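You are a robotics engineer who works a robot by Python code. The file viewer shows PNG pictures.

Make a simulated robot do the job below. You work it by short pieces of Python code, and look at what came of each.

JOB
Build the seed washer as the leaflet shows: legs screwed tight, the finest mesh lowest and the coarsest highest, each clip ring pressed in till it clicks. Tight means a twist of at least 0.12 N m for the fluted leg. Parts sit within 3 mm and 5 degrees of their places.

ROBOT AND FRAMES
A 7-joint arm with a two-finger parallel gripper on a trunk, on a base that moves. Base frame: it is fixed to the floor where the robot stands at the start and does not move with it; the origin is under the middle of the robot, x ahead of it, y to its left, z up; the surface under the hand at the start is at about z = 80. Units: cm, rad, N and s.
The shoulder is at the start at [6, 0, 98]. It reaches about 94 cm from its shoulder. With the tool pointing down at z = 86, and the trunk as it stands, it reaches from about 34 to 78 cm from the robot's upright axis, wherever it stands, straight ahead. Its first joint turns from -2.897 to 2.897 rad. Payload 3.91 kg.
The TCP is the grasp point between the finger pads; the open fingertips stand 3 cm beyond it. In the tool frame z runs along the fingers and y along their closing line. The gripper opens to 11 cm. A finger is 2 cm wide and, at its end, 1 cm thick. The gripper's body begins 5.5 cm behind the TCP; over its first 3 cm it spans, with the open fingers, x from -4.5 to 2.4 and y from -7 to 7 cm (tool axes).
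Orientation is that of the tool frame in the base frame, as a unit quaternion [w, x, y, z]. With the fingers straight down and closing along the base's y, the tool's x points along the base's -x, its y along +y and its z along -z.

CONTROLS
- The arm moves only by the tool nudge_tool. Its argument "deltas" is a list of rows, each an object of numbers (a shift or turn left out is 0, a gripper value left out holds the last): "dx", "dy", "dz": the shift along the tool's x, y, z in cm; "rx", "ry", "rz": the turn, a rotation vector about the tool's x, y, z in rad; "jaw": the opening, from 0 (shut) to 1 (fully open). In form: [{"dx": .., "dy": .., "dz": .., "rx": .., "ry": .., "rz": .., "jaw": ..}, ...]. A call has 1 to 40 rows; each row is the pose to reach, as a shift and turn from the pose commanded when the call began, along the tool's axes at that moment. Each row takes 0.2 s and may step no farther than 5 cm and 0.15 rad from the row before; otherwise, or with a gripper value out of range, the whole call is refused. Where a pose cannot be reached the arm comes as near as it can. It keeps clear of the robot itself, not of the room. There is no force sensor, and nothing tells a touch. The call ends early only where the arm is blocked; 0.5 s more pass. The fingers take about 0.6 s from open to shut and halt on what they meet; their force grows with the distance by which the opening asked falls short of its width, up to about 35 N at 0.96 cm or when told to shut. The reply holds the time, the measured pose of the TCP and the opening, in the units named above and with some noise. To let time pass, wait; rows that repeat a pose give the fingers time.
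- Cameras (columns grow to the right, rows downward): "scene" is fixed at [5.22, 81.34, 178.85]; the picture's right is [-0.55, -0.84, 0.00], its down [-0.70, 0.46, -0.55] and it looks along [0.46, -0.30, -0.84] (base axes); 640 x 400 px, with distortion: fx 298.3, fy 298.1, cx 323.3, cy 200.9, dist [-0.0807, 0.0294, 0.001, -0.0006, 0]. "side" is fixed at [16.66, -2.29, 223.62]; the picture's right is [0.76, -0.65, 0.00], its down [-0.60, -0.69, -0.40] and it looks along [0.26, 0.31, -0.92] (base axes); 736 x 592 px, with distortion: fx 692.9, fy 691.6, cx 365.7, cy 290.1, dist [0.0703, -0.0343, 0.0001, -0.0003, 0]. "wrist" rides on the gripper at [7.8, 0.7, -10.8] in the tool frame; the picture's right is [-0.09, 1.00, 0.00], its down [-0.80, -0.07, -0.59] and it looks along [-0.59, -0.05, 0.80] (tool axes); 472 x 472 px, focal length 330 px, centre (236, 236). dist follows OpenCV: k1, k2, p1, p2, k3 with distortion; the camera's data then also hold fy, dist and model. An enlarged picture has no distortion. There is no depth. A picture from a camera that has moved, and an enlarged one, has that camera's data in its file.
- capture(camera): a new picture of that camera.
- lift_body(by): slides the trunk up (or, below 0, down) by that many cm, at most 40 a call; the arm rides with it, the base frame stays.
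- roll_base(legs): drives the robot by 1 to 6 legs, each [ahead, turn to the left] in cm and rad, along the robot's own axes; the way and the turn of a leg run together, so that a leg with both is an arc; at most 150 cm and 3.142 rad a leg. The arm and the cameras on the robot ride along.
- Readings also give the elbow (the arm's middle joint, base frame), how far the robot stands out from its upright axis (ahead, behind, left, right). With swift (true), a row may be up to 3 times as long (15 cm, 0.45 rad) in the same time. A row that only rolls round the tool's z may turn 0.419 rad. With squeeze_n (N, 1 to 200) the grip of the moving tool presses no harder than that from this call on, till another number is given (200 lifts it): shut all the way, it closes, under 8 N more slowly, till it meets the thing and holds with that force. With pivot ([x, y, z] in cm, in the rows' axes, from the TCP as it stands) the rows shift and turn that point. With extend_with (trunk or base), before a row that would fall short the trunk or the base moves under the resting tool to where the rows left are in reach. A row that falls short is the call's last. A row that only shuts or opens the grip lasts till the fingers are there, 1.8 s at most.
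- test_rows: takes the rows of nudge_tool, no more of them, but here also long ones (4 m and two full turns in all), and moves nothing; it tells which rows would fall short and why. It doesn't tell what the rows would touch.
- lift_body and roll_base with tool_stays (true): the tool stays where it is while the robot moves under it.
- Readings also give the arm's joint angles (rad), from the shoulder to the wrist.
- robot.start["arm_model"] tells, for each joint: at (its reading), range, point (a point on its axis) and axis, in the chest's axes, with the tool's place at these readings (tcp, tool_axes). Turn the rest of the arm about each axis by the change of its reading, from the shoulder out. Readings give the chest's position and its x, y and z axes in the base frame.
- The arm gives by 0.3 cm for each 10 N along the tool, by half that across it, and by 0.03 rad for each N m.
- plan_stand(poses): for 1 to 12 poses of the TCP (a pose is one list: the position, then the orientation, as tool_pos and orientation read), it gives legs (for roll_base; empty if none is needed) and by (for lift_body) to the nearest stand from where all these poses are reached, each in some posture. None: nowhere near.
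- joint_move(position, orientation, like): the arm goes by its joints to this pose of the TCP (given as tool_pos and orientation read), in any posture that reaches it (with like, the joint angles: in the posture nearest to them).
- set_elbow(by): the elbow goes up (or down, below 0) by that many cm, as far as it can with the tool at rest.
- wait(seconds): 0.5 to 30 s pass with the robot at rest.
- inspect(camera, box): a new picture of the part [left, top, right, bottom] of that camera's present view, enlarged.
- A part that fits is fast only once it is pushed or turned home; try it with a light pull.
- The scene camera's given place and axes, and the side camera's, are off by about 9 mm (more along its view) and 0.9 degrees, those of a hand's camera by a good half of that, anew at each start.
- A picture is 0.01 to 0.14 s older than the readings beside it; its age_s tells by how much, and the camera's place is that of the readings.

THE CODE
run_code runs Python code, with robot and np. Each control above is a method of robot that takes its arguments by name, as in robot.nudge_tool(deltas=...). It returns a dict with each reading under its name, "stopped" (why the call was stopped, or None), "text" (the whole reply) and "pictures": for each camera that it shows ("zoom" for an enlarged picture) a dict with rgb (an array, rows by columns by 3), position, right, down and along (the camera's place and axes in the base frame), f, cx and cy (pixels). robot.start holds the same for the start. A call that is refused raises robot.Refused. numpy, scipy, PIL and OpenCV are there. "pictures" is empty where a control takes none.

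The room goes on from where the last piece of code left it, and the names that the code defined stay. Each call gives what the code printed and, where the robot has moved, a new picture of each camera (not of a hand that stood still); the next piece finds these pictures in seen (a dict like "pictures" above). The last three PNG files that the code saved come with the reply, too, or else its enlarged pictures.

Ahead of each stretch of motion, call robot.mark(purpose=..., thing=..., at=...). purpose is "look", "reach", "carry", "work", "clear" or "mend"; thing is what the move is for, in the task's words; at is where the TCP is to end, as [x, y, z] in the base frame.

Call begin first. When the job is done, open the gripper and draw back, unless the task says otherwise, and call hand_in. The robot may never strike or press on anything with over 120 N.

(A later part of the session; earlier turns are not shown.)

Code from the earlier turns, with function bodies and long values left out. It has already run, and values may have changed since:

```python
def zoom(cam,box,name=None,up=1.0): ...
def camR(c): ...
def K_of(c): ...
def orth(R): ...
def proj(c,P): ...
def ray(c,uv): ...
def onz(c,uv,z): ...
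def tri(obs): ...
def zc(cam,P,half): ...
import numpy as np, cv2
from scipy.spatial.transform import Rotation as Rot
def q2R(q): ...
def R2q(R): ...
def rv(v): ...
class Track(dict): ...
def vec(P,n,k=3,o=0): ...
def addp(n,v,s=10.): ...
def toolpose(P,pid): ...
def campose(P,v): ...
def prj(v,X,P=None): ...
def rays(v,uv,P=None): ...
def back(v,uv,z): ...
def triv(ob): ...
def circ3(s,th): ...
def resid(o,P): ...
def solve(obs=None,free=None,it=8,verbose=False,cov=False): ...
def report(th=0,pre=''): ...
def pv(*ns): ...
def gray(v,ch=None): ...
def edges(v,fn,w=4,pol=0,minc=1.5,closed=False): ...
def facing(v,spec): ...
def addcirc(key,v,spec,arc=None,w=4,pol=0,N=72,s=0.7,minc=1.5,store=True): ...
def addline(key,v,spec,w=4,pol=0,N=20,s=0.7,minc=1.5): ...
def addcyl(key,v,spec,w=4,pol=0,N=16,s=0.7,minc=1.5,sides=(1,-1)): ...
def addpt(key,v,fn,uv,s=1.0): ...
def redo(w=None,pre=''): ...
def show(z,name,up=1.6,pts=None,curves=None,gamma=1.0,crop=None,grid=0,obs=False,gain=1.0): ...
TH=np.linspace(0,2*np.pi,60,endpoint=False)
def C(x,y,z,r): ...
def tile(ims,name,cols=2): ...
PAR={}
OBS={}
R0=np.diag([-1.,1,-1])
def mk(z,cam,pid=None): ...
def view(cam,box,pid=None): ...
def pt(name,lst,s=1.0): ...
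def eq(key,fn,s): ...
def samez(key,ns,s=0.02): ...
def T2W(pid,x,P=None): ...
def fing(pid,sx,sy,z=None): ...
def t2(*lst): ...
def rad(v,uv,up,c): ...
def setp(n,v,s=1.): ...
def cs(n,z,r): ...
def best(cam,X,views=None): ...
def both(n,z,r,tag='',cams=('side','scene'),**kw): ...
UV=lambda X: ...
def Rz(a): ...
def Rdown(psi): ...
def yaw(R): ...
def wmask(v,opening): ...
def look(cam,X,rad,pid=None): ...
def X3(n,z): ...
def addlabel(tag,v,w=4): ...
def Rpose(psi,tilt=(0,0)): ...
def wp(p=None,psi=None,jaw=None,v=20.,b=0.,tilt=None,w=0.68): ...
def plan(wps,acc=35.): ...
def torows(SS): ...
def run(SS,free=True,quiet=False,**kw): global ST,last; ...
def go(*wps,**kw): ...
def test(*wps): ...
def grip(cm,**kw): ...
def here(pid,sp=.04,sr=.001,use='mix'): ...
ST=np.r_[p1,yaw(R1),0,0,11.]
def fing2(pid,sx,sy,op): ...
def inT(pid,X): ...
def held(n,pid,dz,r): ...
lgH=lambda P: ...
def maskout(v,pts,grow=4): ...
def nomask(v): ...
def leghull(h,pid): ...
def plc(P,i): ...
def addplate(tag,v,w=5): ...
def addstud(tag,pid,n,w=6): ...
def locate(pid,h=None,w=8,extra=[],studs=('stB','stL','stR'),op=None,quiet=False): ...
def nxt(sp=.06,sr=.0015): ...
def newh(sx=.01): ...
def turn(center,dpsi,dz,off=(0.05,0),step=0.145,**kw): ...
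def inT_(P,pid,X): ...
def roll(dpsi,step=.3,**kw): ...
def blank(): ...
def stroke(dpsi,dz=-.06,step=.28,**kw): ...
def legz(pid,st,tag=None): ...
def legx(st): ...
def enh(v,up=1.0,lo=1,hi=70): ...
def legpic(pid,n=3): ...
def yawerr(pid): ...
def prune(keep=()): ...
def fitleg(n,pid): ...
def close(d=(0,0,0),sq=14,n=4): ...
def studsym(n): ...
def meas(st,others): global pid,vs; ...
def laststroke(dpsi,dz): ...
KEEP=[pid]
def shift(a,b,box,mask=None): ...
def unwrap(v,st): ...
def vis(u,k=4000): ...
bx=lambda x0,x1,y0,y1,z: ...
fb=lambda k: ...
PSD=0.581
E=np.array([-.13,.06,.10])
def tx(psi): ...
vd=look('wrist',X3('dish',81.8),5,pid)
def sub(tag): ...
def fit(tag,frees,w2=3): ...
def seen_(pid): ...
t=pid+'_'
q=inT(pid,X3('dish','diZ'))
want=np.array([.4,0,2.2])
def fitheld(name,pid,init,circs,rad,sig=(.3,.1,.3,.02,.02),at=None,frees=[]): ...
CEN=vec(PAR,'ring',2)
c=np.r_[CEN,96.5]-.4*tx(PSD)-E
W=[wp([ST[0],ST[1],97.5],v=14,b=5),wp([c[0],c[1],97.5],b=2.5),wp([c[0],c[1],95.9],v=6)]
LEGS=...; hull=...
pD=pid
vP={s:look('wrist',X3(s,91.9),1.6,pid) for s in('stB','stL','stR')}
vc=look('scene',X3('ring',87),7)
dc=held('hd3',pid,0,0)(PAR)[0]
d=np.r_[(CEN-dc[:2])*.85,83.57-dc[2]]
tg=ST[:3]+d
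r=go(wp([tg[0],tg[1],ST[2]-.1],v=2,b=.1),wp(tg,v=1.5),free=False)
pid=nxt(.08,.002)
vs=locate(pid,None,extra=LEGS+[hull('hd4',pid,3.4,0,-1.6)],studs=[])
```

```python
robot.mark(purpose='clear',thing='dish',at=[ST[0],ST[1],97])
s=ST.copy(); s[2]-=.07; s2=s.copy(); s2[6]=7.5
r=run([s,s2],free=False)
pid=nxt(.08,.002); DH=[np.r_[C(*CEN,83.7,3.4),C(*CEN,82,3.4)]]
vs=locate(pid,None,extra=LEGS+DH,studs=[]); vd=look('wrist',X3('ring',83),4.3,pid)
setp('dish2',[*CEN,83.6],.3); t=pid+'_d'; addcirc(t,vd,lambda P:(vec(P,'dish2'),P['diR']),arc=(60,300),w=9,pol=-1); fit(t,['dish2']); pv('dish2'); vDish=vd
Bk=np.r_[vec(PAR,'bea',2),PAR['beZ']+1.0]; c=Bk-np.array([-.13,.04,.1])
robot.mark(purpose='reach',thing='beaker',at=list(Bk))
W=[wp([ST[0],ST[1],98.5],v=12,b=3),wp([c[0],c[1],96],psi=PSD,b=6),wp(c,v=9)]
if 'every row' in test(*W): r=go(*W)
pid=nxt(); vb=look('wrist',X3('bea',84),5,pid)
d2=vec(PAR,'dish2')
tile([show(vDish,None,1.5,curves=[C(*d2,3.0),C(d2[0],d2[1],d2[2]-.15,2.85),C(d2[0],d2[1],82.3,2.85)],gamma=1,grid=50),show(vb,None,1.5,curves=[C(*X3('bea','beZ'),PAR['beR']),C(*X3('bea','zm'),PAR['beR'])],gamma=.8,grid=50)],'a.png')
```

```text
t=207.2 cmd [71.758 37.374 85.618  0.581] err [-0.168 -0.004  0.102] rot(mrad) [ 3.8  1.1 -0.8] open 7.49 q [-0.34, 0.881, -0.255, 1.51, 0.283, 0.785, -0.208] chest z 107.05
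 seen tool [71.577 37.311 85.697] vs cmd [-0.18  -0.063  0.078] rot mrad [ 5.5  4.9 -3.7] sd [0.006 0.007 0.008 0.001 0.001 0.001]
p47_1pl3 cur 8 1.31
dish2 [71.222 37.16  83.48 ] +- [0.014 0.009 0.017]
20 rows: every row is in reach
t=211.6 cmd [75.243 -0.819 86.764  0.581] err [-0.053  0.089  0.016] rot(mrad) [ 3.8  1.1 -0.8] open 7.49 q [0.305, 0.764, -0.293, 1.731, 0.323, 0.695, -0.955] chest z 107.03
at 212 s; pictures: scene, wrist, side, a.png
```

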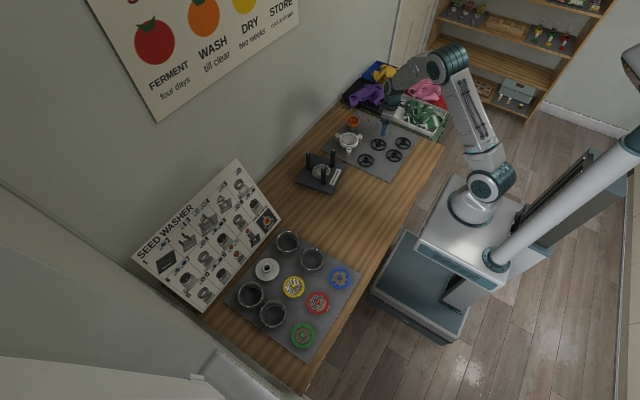

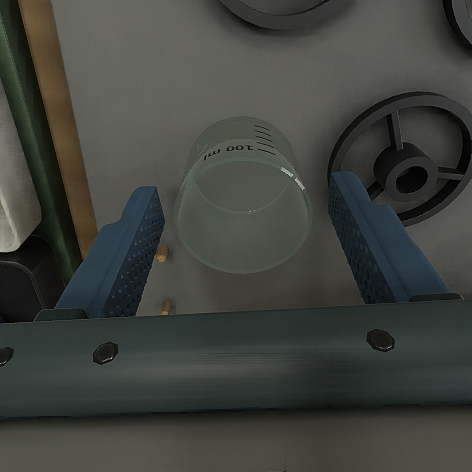

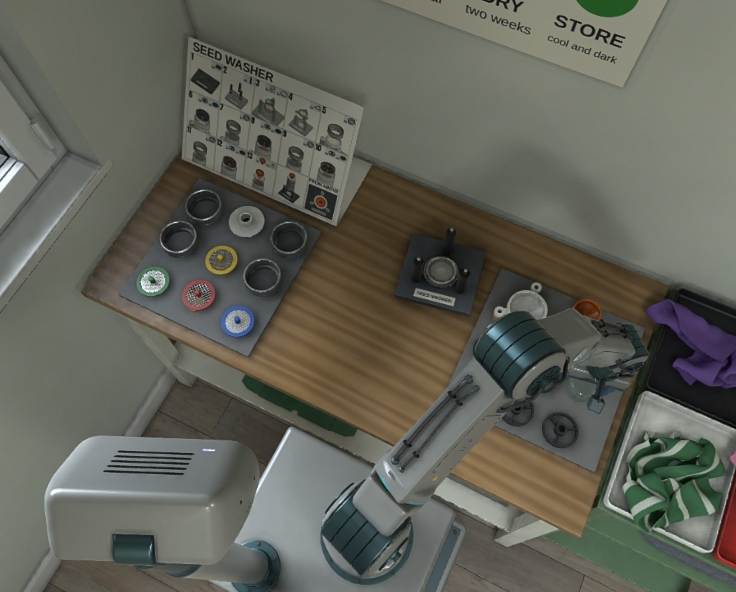

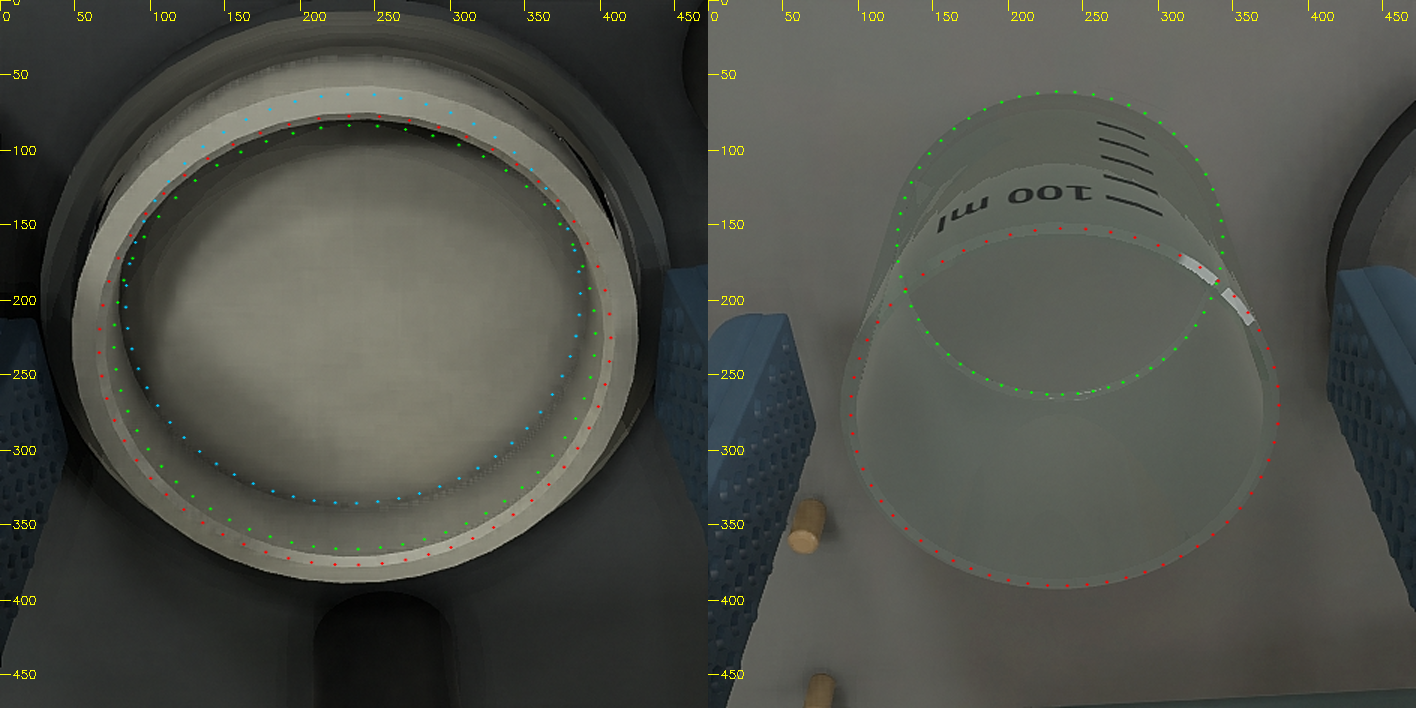

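```python
t=pid+'_'; addcirc(t+'t',vb,cs('bea','beZ','beR'),arc=(85,275),w=7,minc=.8); addcirc(t+'b',vb,cs('bea','zm','beR'),arc=(-65,65),w=6,minc=.8)
fit(t,[pid,'beR']); seen_(pid); pv('beR'); q=inT(pid,X3('bea','beZ')); print('top in tool',q)
want=np.array([0,0,q[2]]); d=toolpose(PAR,pid)[1]@(q-want); print(d)
r=close(d,sq=9)
BH=PAR['beZ']-PAR['zm']
def fitb(name,pid,init):
    addp(name,init,(.2,.1,.2,.02,.02)); t=pid+'_'+name; v=look('wrist',T2W(pid,[0,0,3]),4.5,pid)
    addcirc(t+'t',v,held(name,pid,0,'beR'),arc=(100,260),w=7,minc=.8); addcirc(t+'b',v,held(name,pid,-BH,'beR'),arc=(-65,65),w=6,minc=.8)
    fit(t,[name]); print(' in hand',vec(PAR,name,5)); return v
pid=nxt(); v=fitb('hb',pid,[*want,0,0])
hz=PAR['hb.2']; print('bottom below TCP',hz+BH)
c=np.r_[PAR['dish2.0'],PAR['dish2.1'],84.0+hz+BH]-PAR['hb.0']*tx(PSD)-np.array([-.13,.04,.1])
W=[wp([ST[0],ST[1],100.5],v=14,b=7),wp([c[0],c[1],100.5],b=1.8),wp(c,v=9)]
if 'every row' in test(*W) and 5.1<r['opening']<5.7:
    SS=plan(W); dd=np.min([np.linalg.norm(SS[:,:2]-vec(PAR,s,2),axis=1) for s in('stB','stL','stR')],0); print('low over legs',[(round(a,1),round(b,1)) for a,b in zip(dd,SS[:,2]-hz-BH) if a<5.5])
    robot.mark(purpose='carry',thing='beaker',at=[c[0],c[1],c[2]-1.6]); r=go(*W)
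    pid=nxt(.08,.002); v2=fitb('hb2',pid,vec(PAR,'hb',5))
    vs=locate(pid,None,extra=LEGS+DH+[hull('hb2',pid,2.8,0,-BH)],studs=[])
    print('beaker foot',held('hb2',pid,-BH,0)(PAR)[0],'dish',vec(PAR,'dish2'))
    tile([show(x,None,1.,obs=True,gamma=.7) for x in [v2]+vs],'a.png',3)
```

```text
p48_b cur 27 1.11
 seen tool [75.139 -0.724 86.788] vs cmd [-0.104  0.095  0.023] rot [ 4.5  1.7 -0.8]
beR [2.73] +- [0.015]
top in tool [ 0.053 -0.036  0.923]
[-0.025 -0.059 -0.   ]
t=213.3 cmd [75.218 -0.878 86.764  0.581] err [-0.018 -0.142 -0.004] rot(mrad) [ 3.8  1.1 -0.8] open 5.56 q [0.309, 0.764, -0.293, 1.73, 0.321, 0.696, -0.956] chest z 107.03
p49_hbb cur 27 1.04
 in hand [-0.066  0.036  0.989  0.012  0.006]
bottom below TCP 6.092019509967608
21 rows: every row is in reach
low over legs [(np.float64(5.2), np.float64(94.4)), (np.float64(1.2), np.float64(94.4)), (np.float64(2.7), np.float64(94.4)), (np.float64(5.5), np.float64(93.6))]
t=218.0 cmd [71.297 37.083 89.992  0.581] err [-0.037 -0.143 -0.052] rot(mrad) [ 3.8  1.1 -0.8] open 5.56 q [-0.347, 0.799, -0.265, 1.527, 0.258, 0.848, -0.194] chest z 107.1
p50_hb2b cur 25 1.43
 in hand [-0.081  0.005  0.977  0.003  0.013]
 seen tool [71.21  36.983 90.023] vs cmd [-0.087 -0.1    0.031] rot mrad [ 4.1  3.3 -3.9] sd [0.012 0.013 0.012 0.002 0.001 0.001]
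p50_hb2b cur 26 1.47
p50_1pl3 cur 13 1.44
beaker foot [71.209 37.01  83.944] dish [71.222 37.16  83.48 ]
at 218 s; pictures: scene, wrist, side, a.png
```

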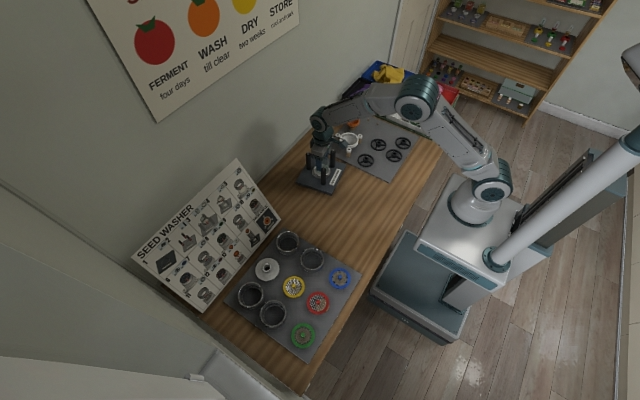

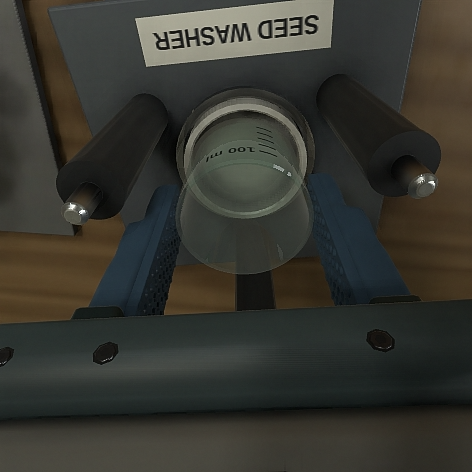

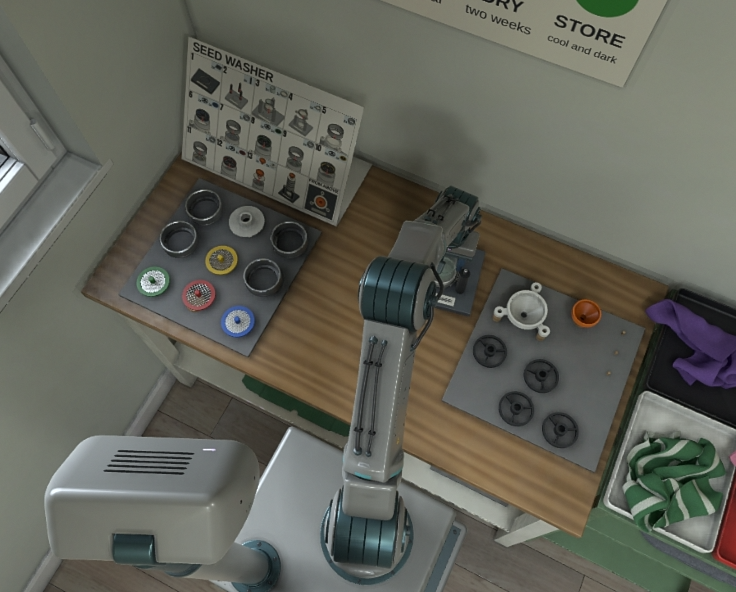

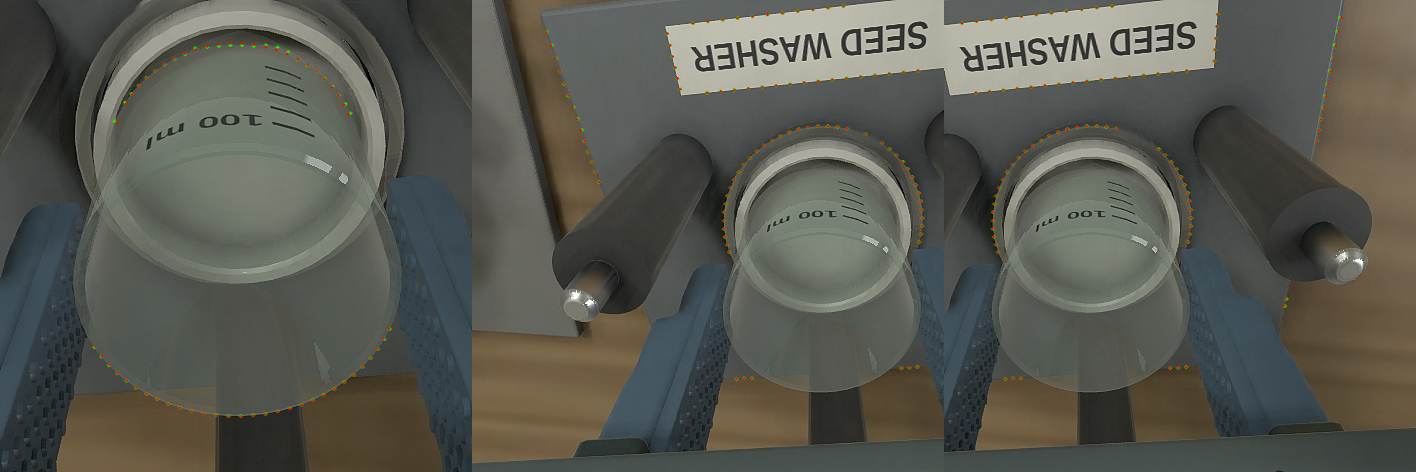

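```python
ft=held('hb2',pid,-BH,0)(PAR)[0]; d=np.r_[(vec(PAR,'dish2',2)+[.02,.01]-ft[:2]),82.2-ft[2]]; tg=ST[:3]+d
r=go(wp([tg[0],tg[1],ST[2]-.3],v=2,b=.15),wp(tg,v=1.8),free=False)
pid=nxt(.08,.002); v2=fitb('hb3',pid,vec(PAR,'hb2',5))
vs=locate(pid,None,extra=LEGS+DH+[hull('hb3',pid,2.8,0,-BH)],studs=[])
print('beaker foot',held('hb3',pid,-BH,0)(PAR)[0],'dish',vec(PAR,'dish2'))
vc=look('scene',X3('ring',85),5)
tile([show(v2,None,1.2,obs=True,gamma=.7),show(vc,None,2,gamma=.6,crop=[180,60,460,340])],'a.png',2)
```

```text
t=219.3 cmd [71.329 37.244 88.248  0.581] err [0.011 0.116 0.232] rot(mrad) [ 3.8  1.1 -0.8] open 5.56 q [-0.346, 0.829, -0.257, 1.522, 0.264, 0.824, -0.194] chest z 107.1
p51_hb3b cur 25 1.15
 in hand [-0.07   0.015  0.953  0.01   0.018]
 seen tool [71.253 37.235 88.419] vs cmd [-0.077 -0.008  0.17 ] rot mrad [ 4.2  4.6 -4.3] sd [0.011 0.011 0.011 0.001 0.001 0.001]
p51_1pl3 cur 12 1.58
beaker foot [71.224 37.22  82.364] dish [71.222 37.16  83.48 ]
at 219 s; pictures: scene, wrist, side, a.png
```

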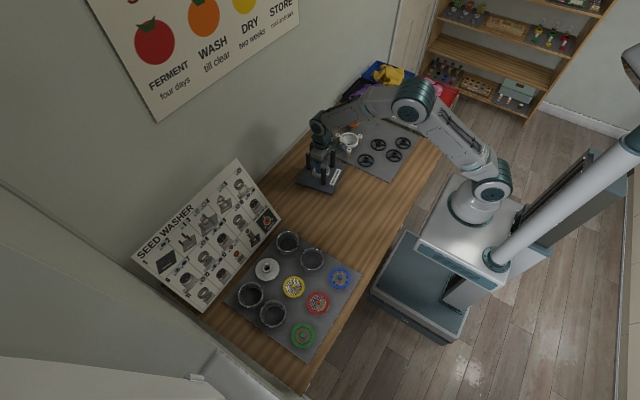

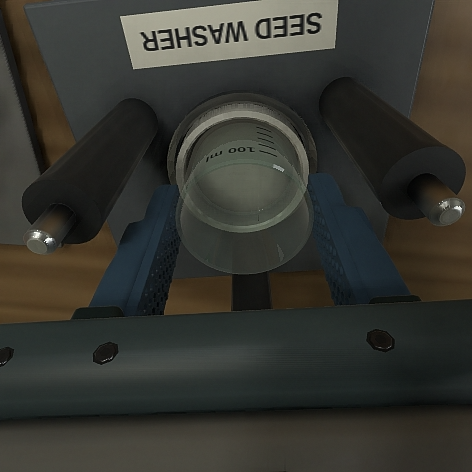

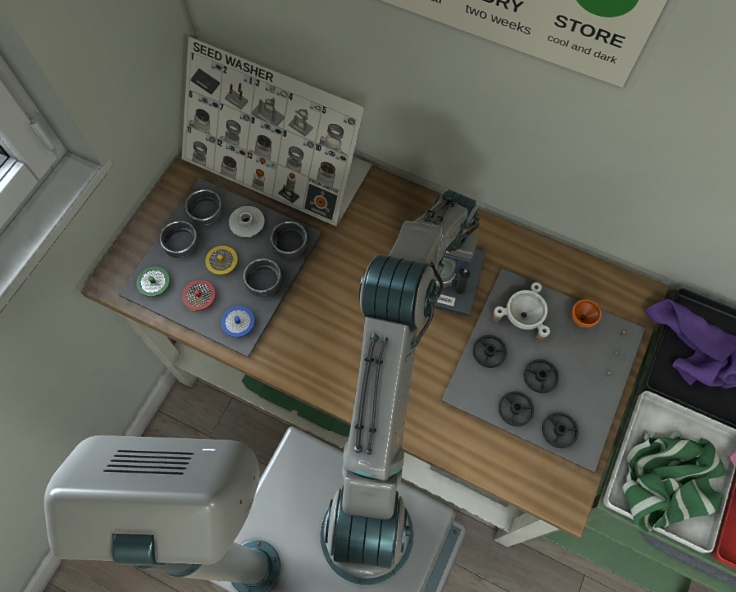

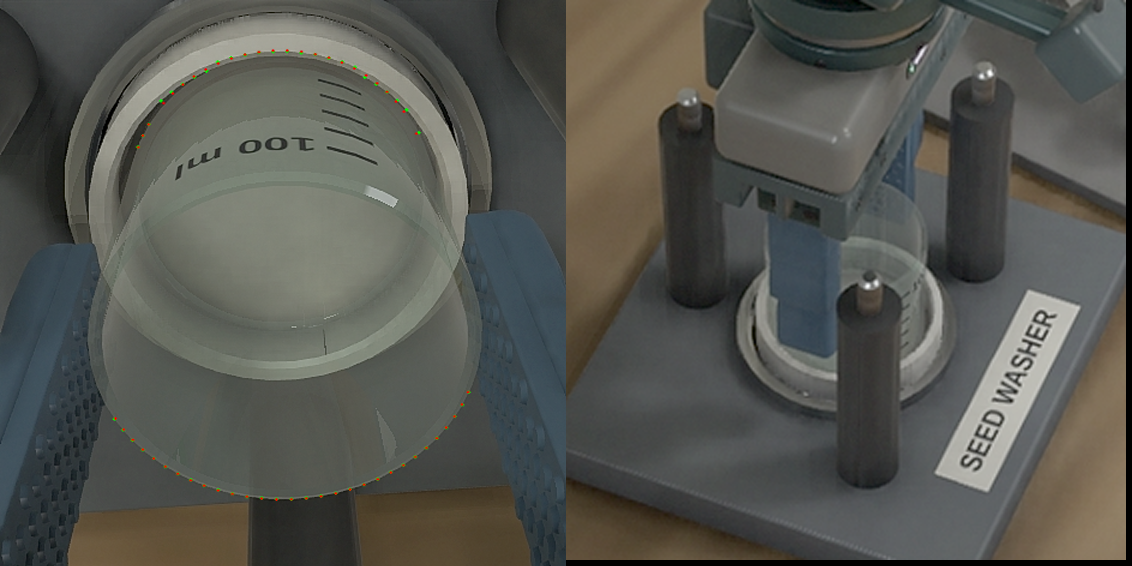

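```python
robot.mark(purpose='clear',thing='beaker',at=[ST[0],ST[1],97])
r=grip(7.0)
pid=nxt(.08,.002); v2=fitb('hb4',pid,vec(PAR,'hb3',5)); vs=locate(pid,None,extra=LEGS+DH+[hull('hb4',pid,2.8,0,-BH)],studs=[]); print('beaker top',held('hb4',pid,0,0)(PAR)[0],held('hb4',pid,0,0)(PAR)[2][:,2])
HP=vec(PAR,'hop',2); an=[np.arctan2(*(vec(PAR,f'ear{i+1}',2)-HP)[::-1])-[0,2*np.pi/3,-2*np.pi/3][i] for i in range(3)]; print(an); PSH=float(np.mean(an))
G=np.r_[HP,PAR['hoZ']-1.3+3]; c=G-np.array([-.1,.04,.06])
robot.mark(purpose='reach',thing='hopper',at=list(G))
W=[wp([ST[0],ST[1],98.0],v=12,b=2.5),wp([c[0],c[1],96.5],psi=PSH,jaw=10.0,b=4),wp(c,v=9)]
if 'every row' in test(*W): r=go(*W)
pid=nxt(); vh=look('wrist',X3('hop',85),7.5,pid)
cv=[C(*X3('hop','hoZ'),PAR['hoR'])]+[C(*X3(f'ear{i}','earZ'),rr) for i in(1,2,3) for rr in (1.1,.47)]
show(vh,'a.png',2,curves=cv,gamma=1,grid=50)
```

```text
t=219.9 cmd [71.329 37.244 88.248  0.581] err [-0.069 -0.004  0.012] rot(mrad) [ 3.8  1.1 -0.8] open 6.95 q [-0.346, 0.833, -0.257, 1.522, 0.264, 0.82, -0.194] chest z 107.1
p52_hb4b cur 26 1.34
 in hand [-0.062  0.002  0.831  0.01   0.018]
 seen tool [71.245 37.263 88.303] vs cmd [-0.084  0.019  0.055] rot mrad [ 4.7  4.3 -4.1] sd [0.009 0.01  0.01  0.001 0.001 0.001]
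p52_hb4b cur 26 1.33
p52_1pl3 cur 12 1.42
beaker top [71.293 37.302 87.472] [0.014 0.013 1.   ]
[np.float64(0.4075913156402737), np.float64(0.40813624834979967), np.float64(0.40675447417147503)]
15 rows: every row is in reach
t=224.0 cmd [78.205 18.094 87.073  0.407] err [-0.065 -0.064 -0.023] rot(mrad) [ 0.8 -3.9  3.4] open 10.0 q [-0.023, 0.831, -0.297, 1.576, 0.311, 0.778, -0.421] chest z 107.03
at 224 s; pictures: scene, wrist, side, a.png
```

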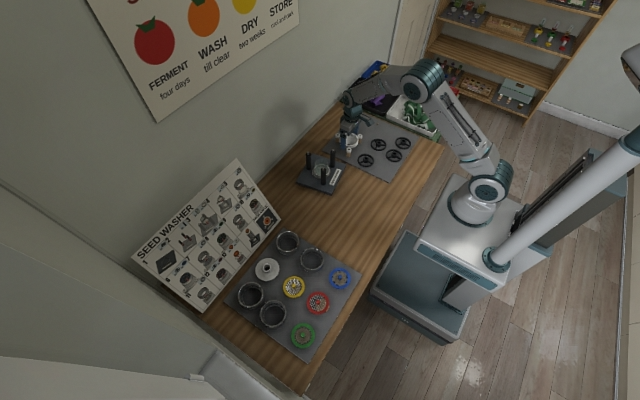

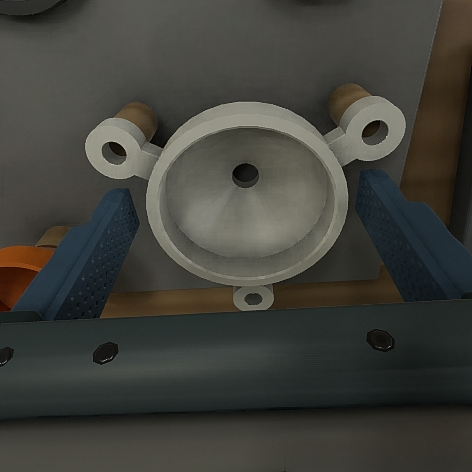

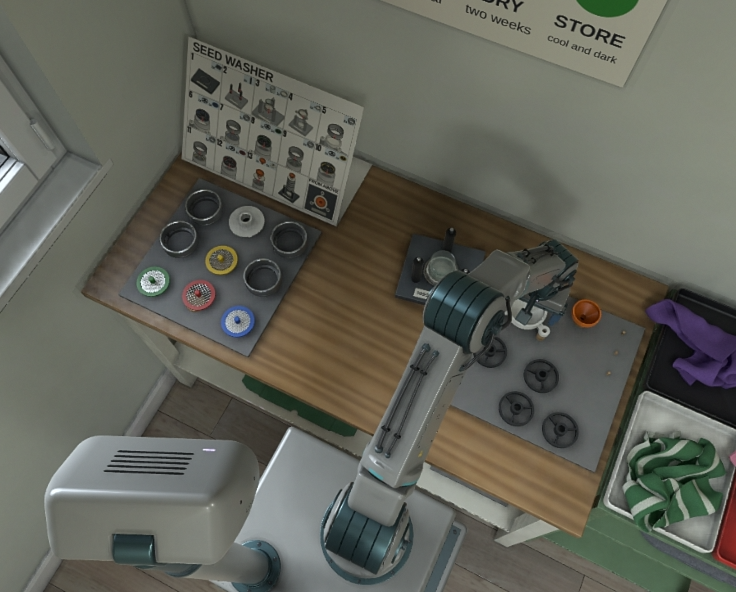

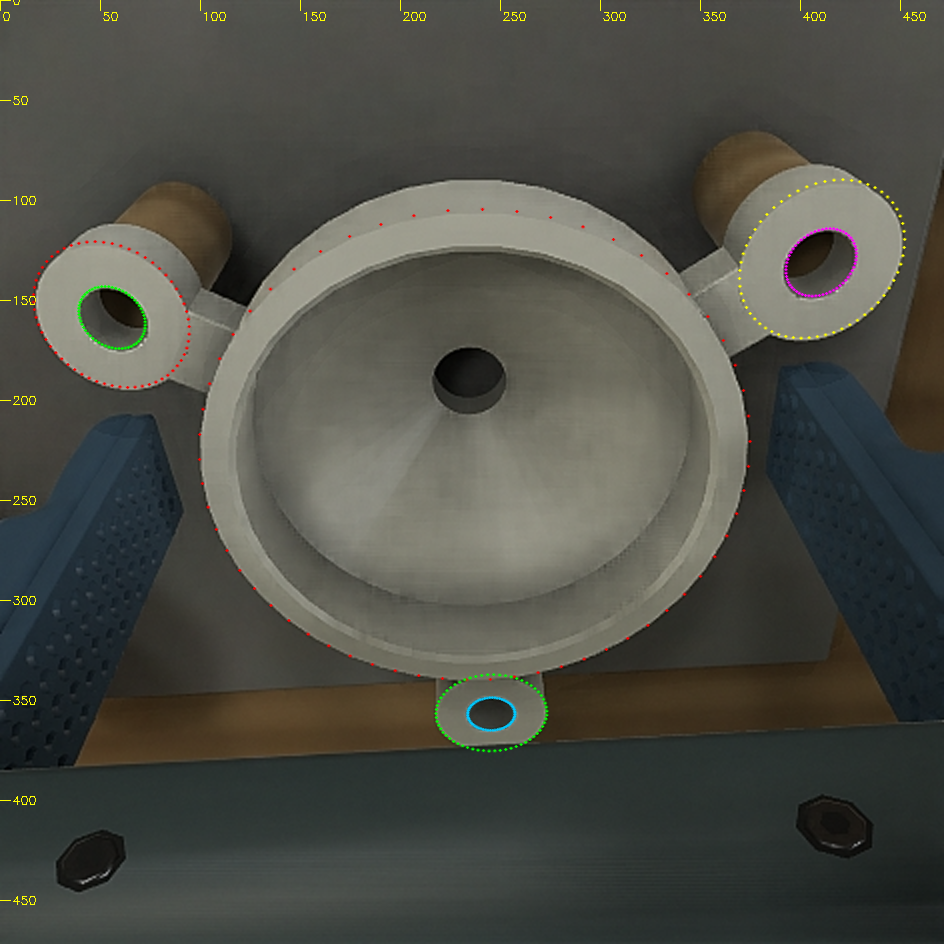

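```python
setp('ehR',.48,.05); setp('erR',5.8,.02); setp('hoH',PAR['hoZ']-PAR['earZ'],.1)
def hframe(P,n,pid):
    p,R=toolpose(P,pid); return p+R@vec(P,n), R@rv(vec(P,n,3,3))@R0
def hear(n,pid,k,r,dz=0):
    def f(P):
        o,Rl=hframe(P,n,pid); a=k*2*np.pi/3
        return (o+Rl@[P['erR']*np.cos(a),P['erR']*np.sin(a),dz],P[r],Rl)
    return f
def hrim(n,pid):
    def f(P):
        o,Rl=hframe(P,n,pid); return (o+Rl[:,2]*P['hoH'],P['hoR'],Rl)
    return f
def fith(n,pid,init,frees=[],sig=(.2,.2,.2,.02,.02,.02),w=14):
    addp(n,init,sig); t=pid+'_'+n; vs=[]
    for k in range(3):
        v=look('wrist',hear(n,pid,k,'ehR')(PAR)[0],1.8,pid); vs.append(v)
        addcirc(t+f'h{k}',v,hear(n,pid,k,'ehR'),w=w*(1 if k else .7),N=36,minc=2); addcirc(t+f'o{k}',v,hear(n,pid,k,'earR'),arc=(105,255),w=w,N=36,minc=3)
    v=look('wrist',hrim(n,pid)(PAR)[0],5,pid); vs.append(v); addcirc(t+'r',v,hrim(n,pid),arc=[(85,160),(200,275)],w=6,pol=-1)
    fit(t,[n]+frees); print(' in hand',vec(PAR,n,6)); return vs
q=inT(pid,X3('hop','earZ')); print(q)
vsH=fith('ho0',pid,[*q,0,0,0],['ehR','earR','hoR','hoH'],sig=(.2,.2,.05,.002,.002,.02)); pv('ehR','earR','hoR','hoH')
q=vec(PAR,'ho0'); d=toolpose(PAR,pid)[1]@np.array([q[0],q[1],0])
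r=close(d,sq=16)
pid=nxt(); vsH=fith('ho1',pid,[0,0,q[2],*vec(PAR,'ho0',3,3)])
tile([show(x,None,.8,obs=True) for x in vsH],'a.png',4)
```

```text
[-0.     0.111  2.231]
 in hand [-0.065  0.1    2.304 -0.001  0.004  0.004]
ehR [0.48] +- [0.001]
earR [1.109] +- [0.002]
hoR [4.19] +- [0.016]
hoH [0.625] +- [0.025]
t=225.6 cmd [78.224 18.212 87.073  0.407] err [-0.014 -0.172  0.017] rot(mrad) [ 0.8 -3.9  3.4] open 8.32 q [-0.023, 0.834, -0.297, 1.571, 0.311, 0.78, -0.417] chest z 107.03
 in hand [ 0.041 -0.005  2.286 -0.002  0.004  0.003]
at 226 s; pictures: scene, wrist, side, a.png
```

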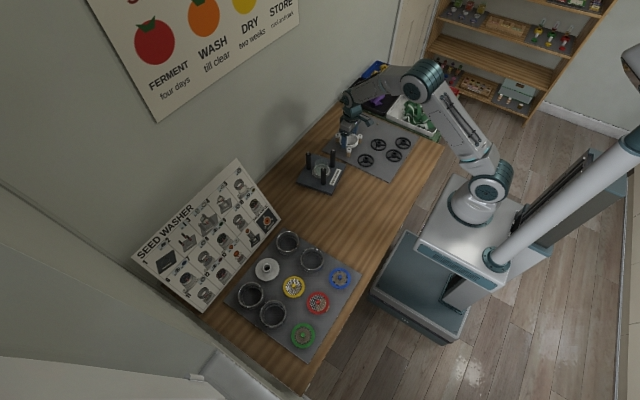

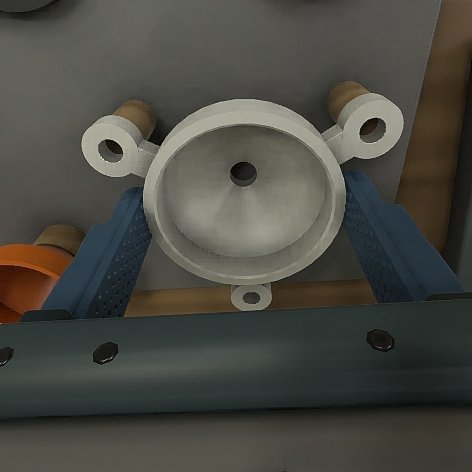

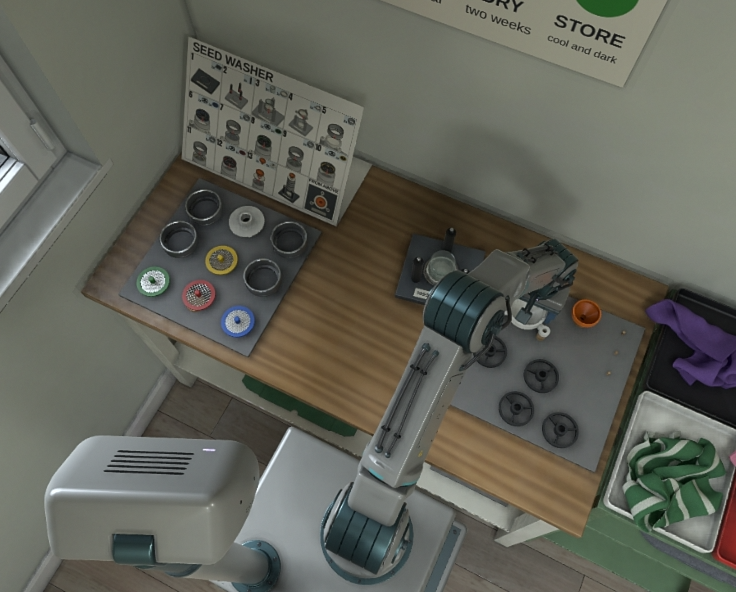

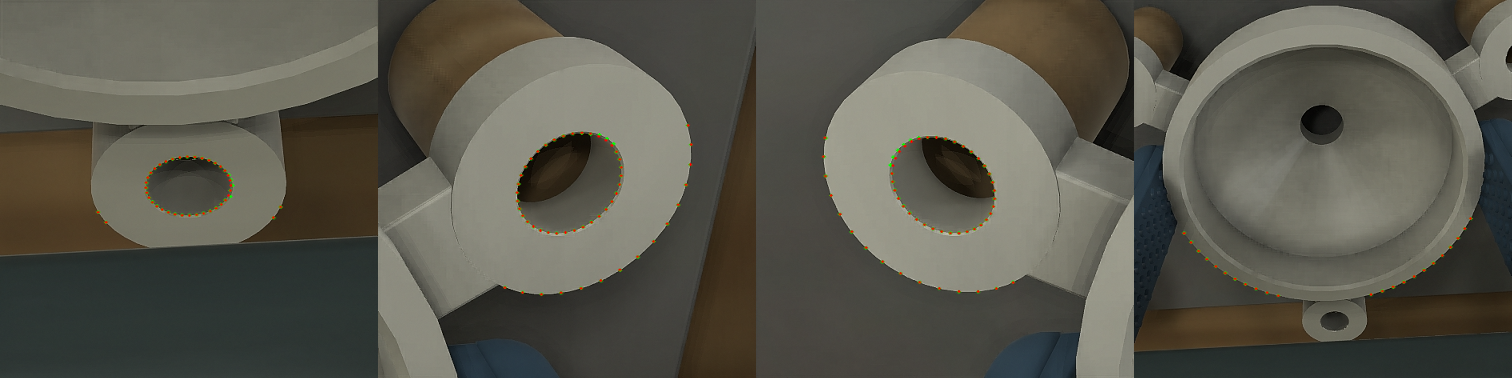

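```python
setp('ptR',.22,.05)
t=pD+'_pin'
for s in('stB','stL','stR'):
    setp('top'+s,[*studsym(s),91.92],[.15,.15,.03]); addcirc(t+s,vP[s],lambda P,s=s:(vec(P,'top'+s),P['ptR']),w=12,N=24,minc=2)
fit(t,['topstB','topstL','topstR','ptR']); pv('topstB','topstL','topstR','ptR'); print([studsym(s) for s in('stB','stL','stR')])
ims=[show(vP[s],None,.6,obs=True) for s in vP]
PSP=0.5817+.003+.003
c=np.r_[CEN,95.6]-.04*tx(PSP)-np.array([-.10,.0,.05])
W=[wp([ST[0],ST[1],101.5],v=13,b=5),wp([c[0],c[1],101.5],psi=PSP,b=2.5),wp(c,v=7)]
if 'every row' in test(*W):
    SS=plan(W); print([(round(np.linalg.norm(s[:2]-c[:2]),1),round(s[2],1)) for s in SS])
    robot.mark(purpose='carry',thing='hopper',at=[c[0],c[1],93.7]); r=go(*W)
    pid=nxt(.08,.002); vsH=fith('ho2',pid,vec(PAR,'ho1',6))
    def hopmask(n,pid):
        o,Rl=hframe(PAR,n,pid); return [np.r_[circ3((o+[0,0,.65],4.3),TH),circ3((o-[0,0,1.1],4.3),TH)]]+[np.r_[circ3(hear(n,pid,k,'earR')(PAR),TH),circ3(hear(n,pid,k,'earR',-1)(PAR),TH),[o]] for k in range(3)]
    vs=locate(pid,None,extra=LEGS+DH+hopmask('ho2',pid)+[np.r_[C(*CEN,87.5,2.9),C(*CEN,82.3,2.9)]],studs=[])
    for k,s in enumerate(('stB','stL','stR')): print(s,hear('ho2',pid,k,'ehR',-1)(PAR)[0],studsym(s))
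    vc=look('scene',X3('ring',92),6)
    tile([show(x,None,1.,obs=True,gamma=.7) for x in vs]+[show(vc,None,1.4,gamma=.6,crop=[140,30,500,367])]+ims,'a.png',3)
```

```text
p44_pinstL cur 23 1.44
topstB [76.165 40.442 91.927] +- [0.023 0.015 0.029]
topstL [66.125 39.86  91.913] +- [0.004 0.013 0.029]
topstR [71.666 31.444 91.924] +- [0.014 0.005 0.029]
ptR [0.245] +- [0.001]
[array([76.128, 40.388]), array([66.107, 39.817]), array([71.612, 31.424])]
15 rows: every row is in reach
[(np.float64(20.2), np.float64(87.8)), (np.float64(20.2), np.float64(89.9)), (np.float64(20.2), np.float64(92.5)), (np.float64(20.2), np.float64(95.1)), (np.float64(20.1), np.float64(97.7)), (np.float64(18.9), np.float64(100.3)), (np.float64(15.5), np.float64(101.5)), (np.float64(11.6), np.float64(101.5)), (np.float64(7.6), np.float64(101.5)), (np.float64(3.7), np.float64(101.5)), (np.float64(0.6), np.float64(100.8)), (np.float64(0.0), np.float64(99.1)), (np.float64(0.0), np.float64(97.7)), (np.float64(0.0), np.float64(96.3)), (np.float64(0.0), np.float64(95.6))]
t=229.1 cmd [71.416 37.232 95.55   0.588] err [-0.196 -0.062  0.04 ] rot(mrad) [ 0.6 -1.9 -1.1] open 8.32 q [-0.354, 0.719, -0.271, 1.496, 0.22, 0.953, -0.169] chest z 107.16
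 in hand [ 0.04  -0.005  2.287 -0.002  0.004  0.003]
 seen tool [71.216 37.241 95.645] vs cmd [-0.2    0.009  0.095] rot mrad [ 1.5 -1.6 -3. ] sd [0.025 0.025 0.024 0.002 0.002 0.001]
stB [76.033 40.404 92.349] [76.128 40.388]
stL [66.004 39.825 92.375] [66.107 39.817]
stR [71.521 31.429 92.351] [71.612 31.424]
at 229 s; pictures: scene, wrist, side, a.png
```

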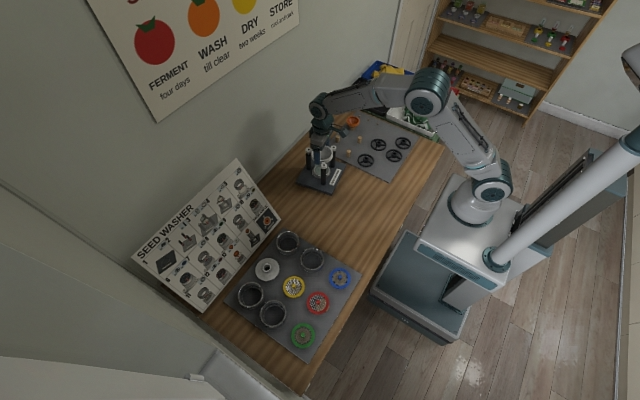

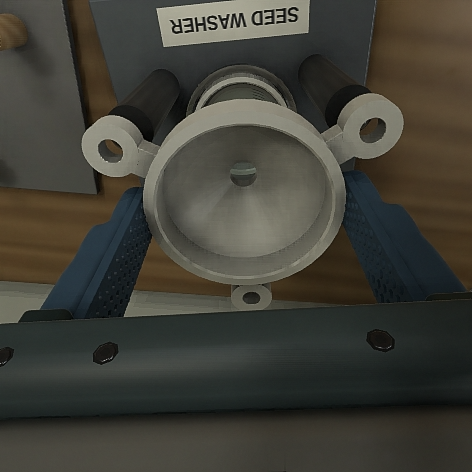

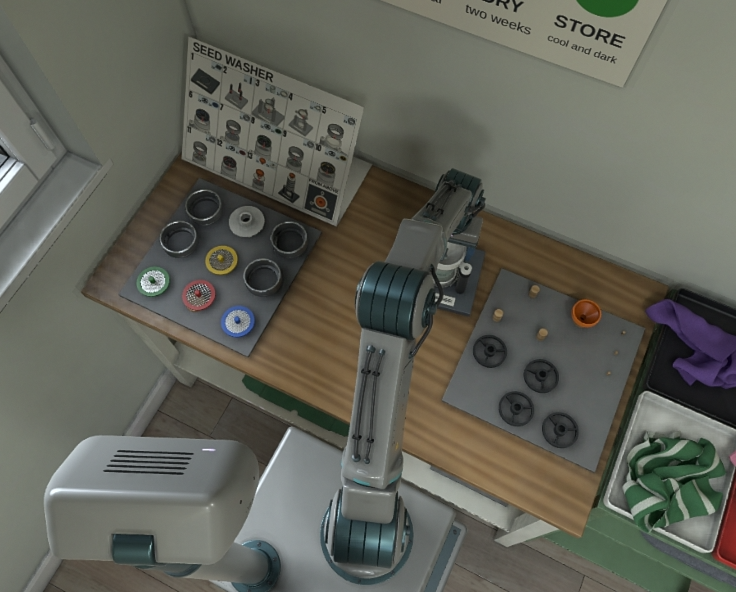

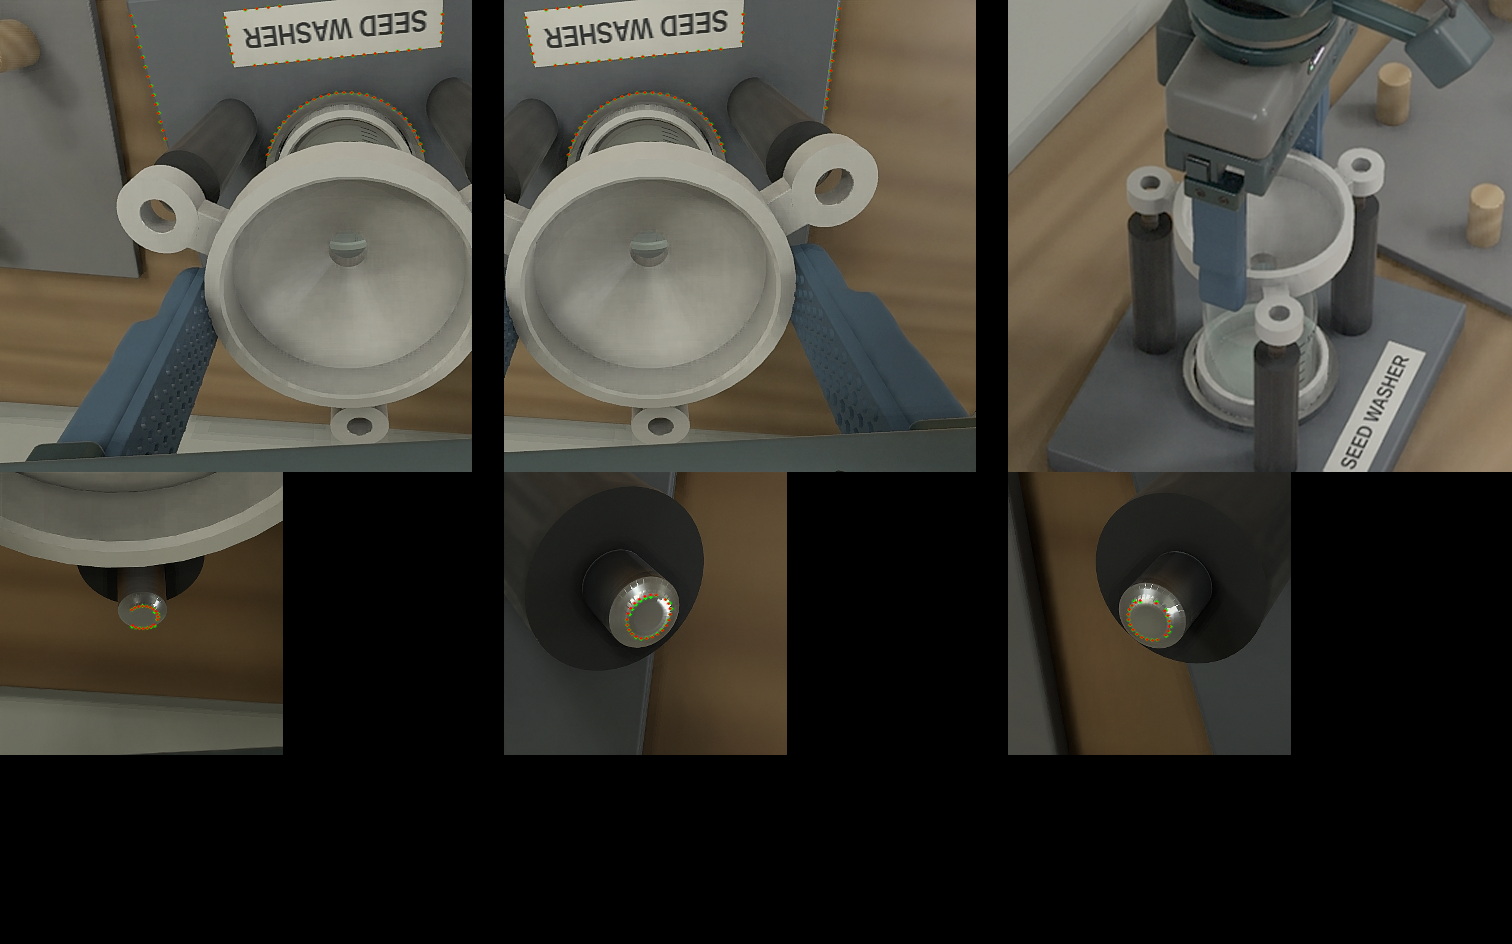

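```python
o,_=hframe(PAR,'ho2',pid); tg=ST[:3]+[.085,.0,91.33-o[2]]
r=go(wp([tg[0],tg[1],ST[2]-.3],v=2,b=.15),wp(tg,v=1.6),free=False)
pid=nxt(.08,.002); vsH=fith('ho3',pid,vec(PAR,'ho2',6),w=8)
BK=[np.r_[C(*CEN,87.5,2.9),C(*CEN,82.3,2.9)]]
vs=locate(pid,None,extra=LEGS+DH+hopmask('ho3',pid)+BK,studs=[])
for k,s in enumerate(('stB','stL','stR')): print(s,hear('ho3',pid,k,'ehR',0)(PAR)[0],studsym(s))
vc=look('scene',X3('ring',90),6)
tile([show(x,None,.9) for x in vsH[1:3]]+[show(vc,None,1.6,gamma=.6,crop=[160,60,480,340])],'a.png',3)
```

```text
t=230.8 cmd [71.501 37.232 93.522  0.588] err [-0.091  0.018  0.158] rot(mrad) [ 1.2 -3.8 -1.1] open 8.32 q [-0.349, 0.749, -0.264, 1.501, 0.223, 0.918, -0.175] chest z 107.16
p56_ho3h0 cur 28 1.29
p56_ho3h1 cur 35 1.93
p56_ho3h2 cur 32 2.29
 in hand [ 0.039 -0.     2.288  0.     0.004  0.004]
 seen tool [71.393 37.226 93.755] vs cmd [-0.108 -0.006  0.233] rot mrad [ 1.2 -3.5 -2.5] sd [0.022 0.022 0.022 0.002 0.002 0.001]
p56_ho3h0 cur 28 1.28
p56_ho3h1 cur 35 1.93
p56_ho3h2 cur 33 2.31
stB [76.217 40.389 91.462] [76.128 40.388]
stL [66.188 39.814 91.463] [66.107 39.817]
stR [71.7   31.416 91.475] [71.612 31.424]
at 231 s; pictures: scene, wrist, side, a.png
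```

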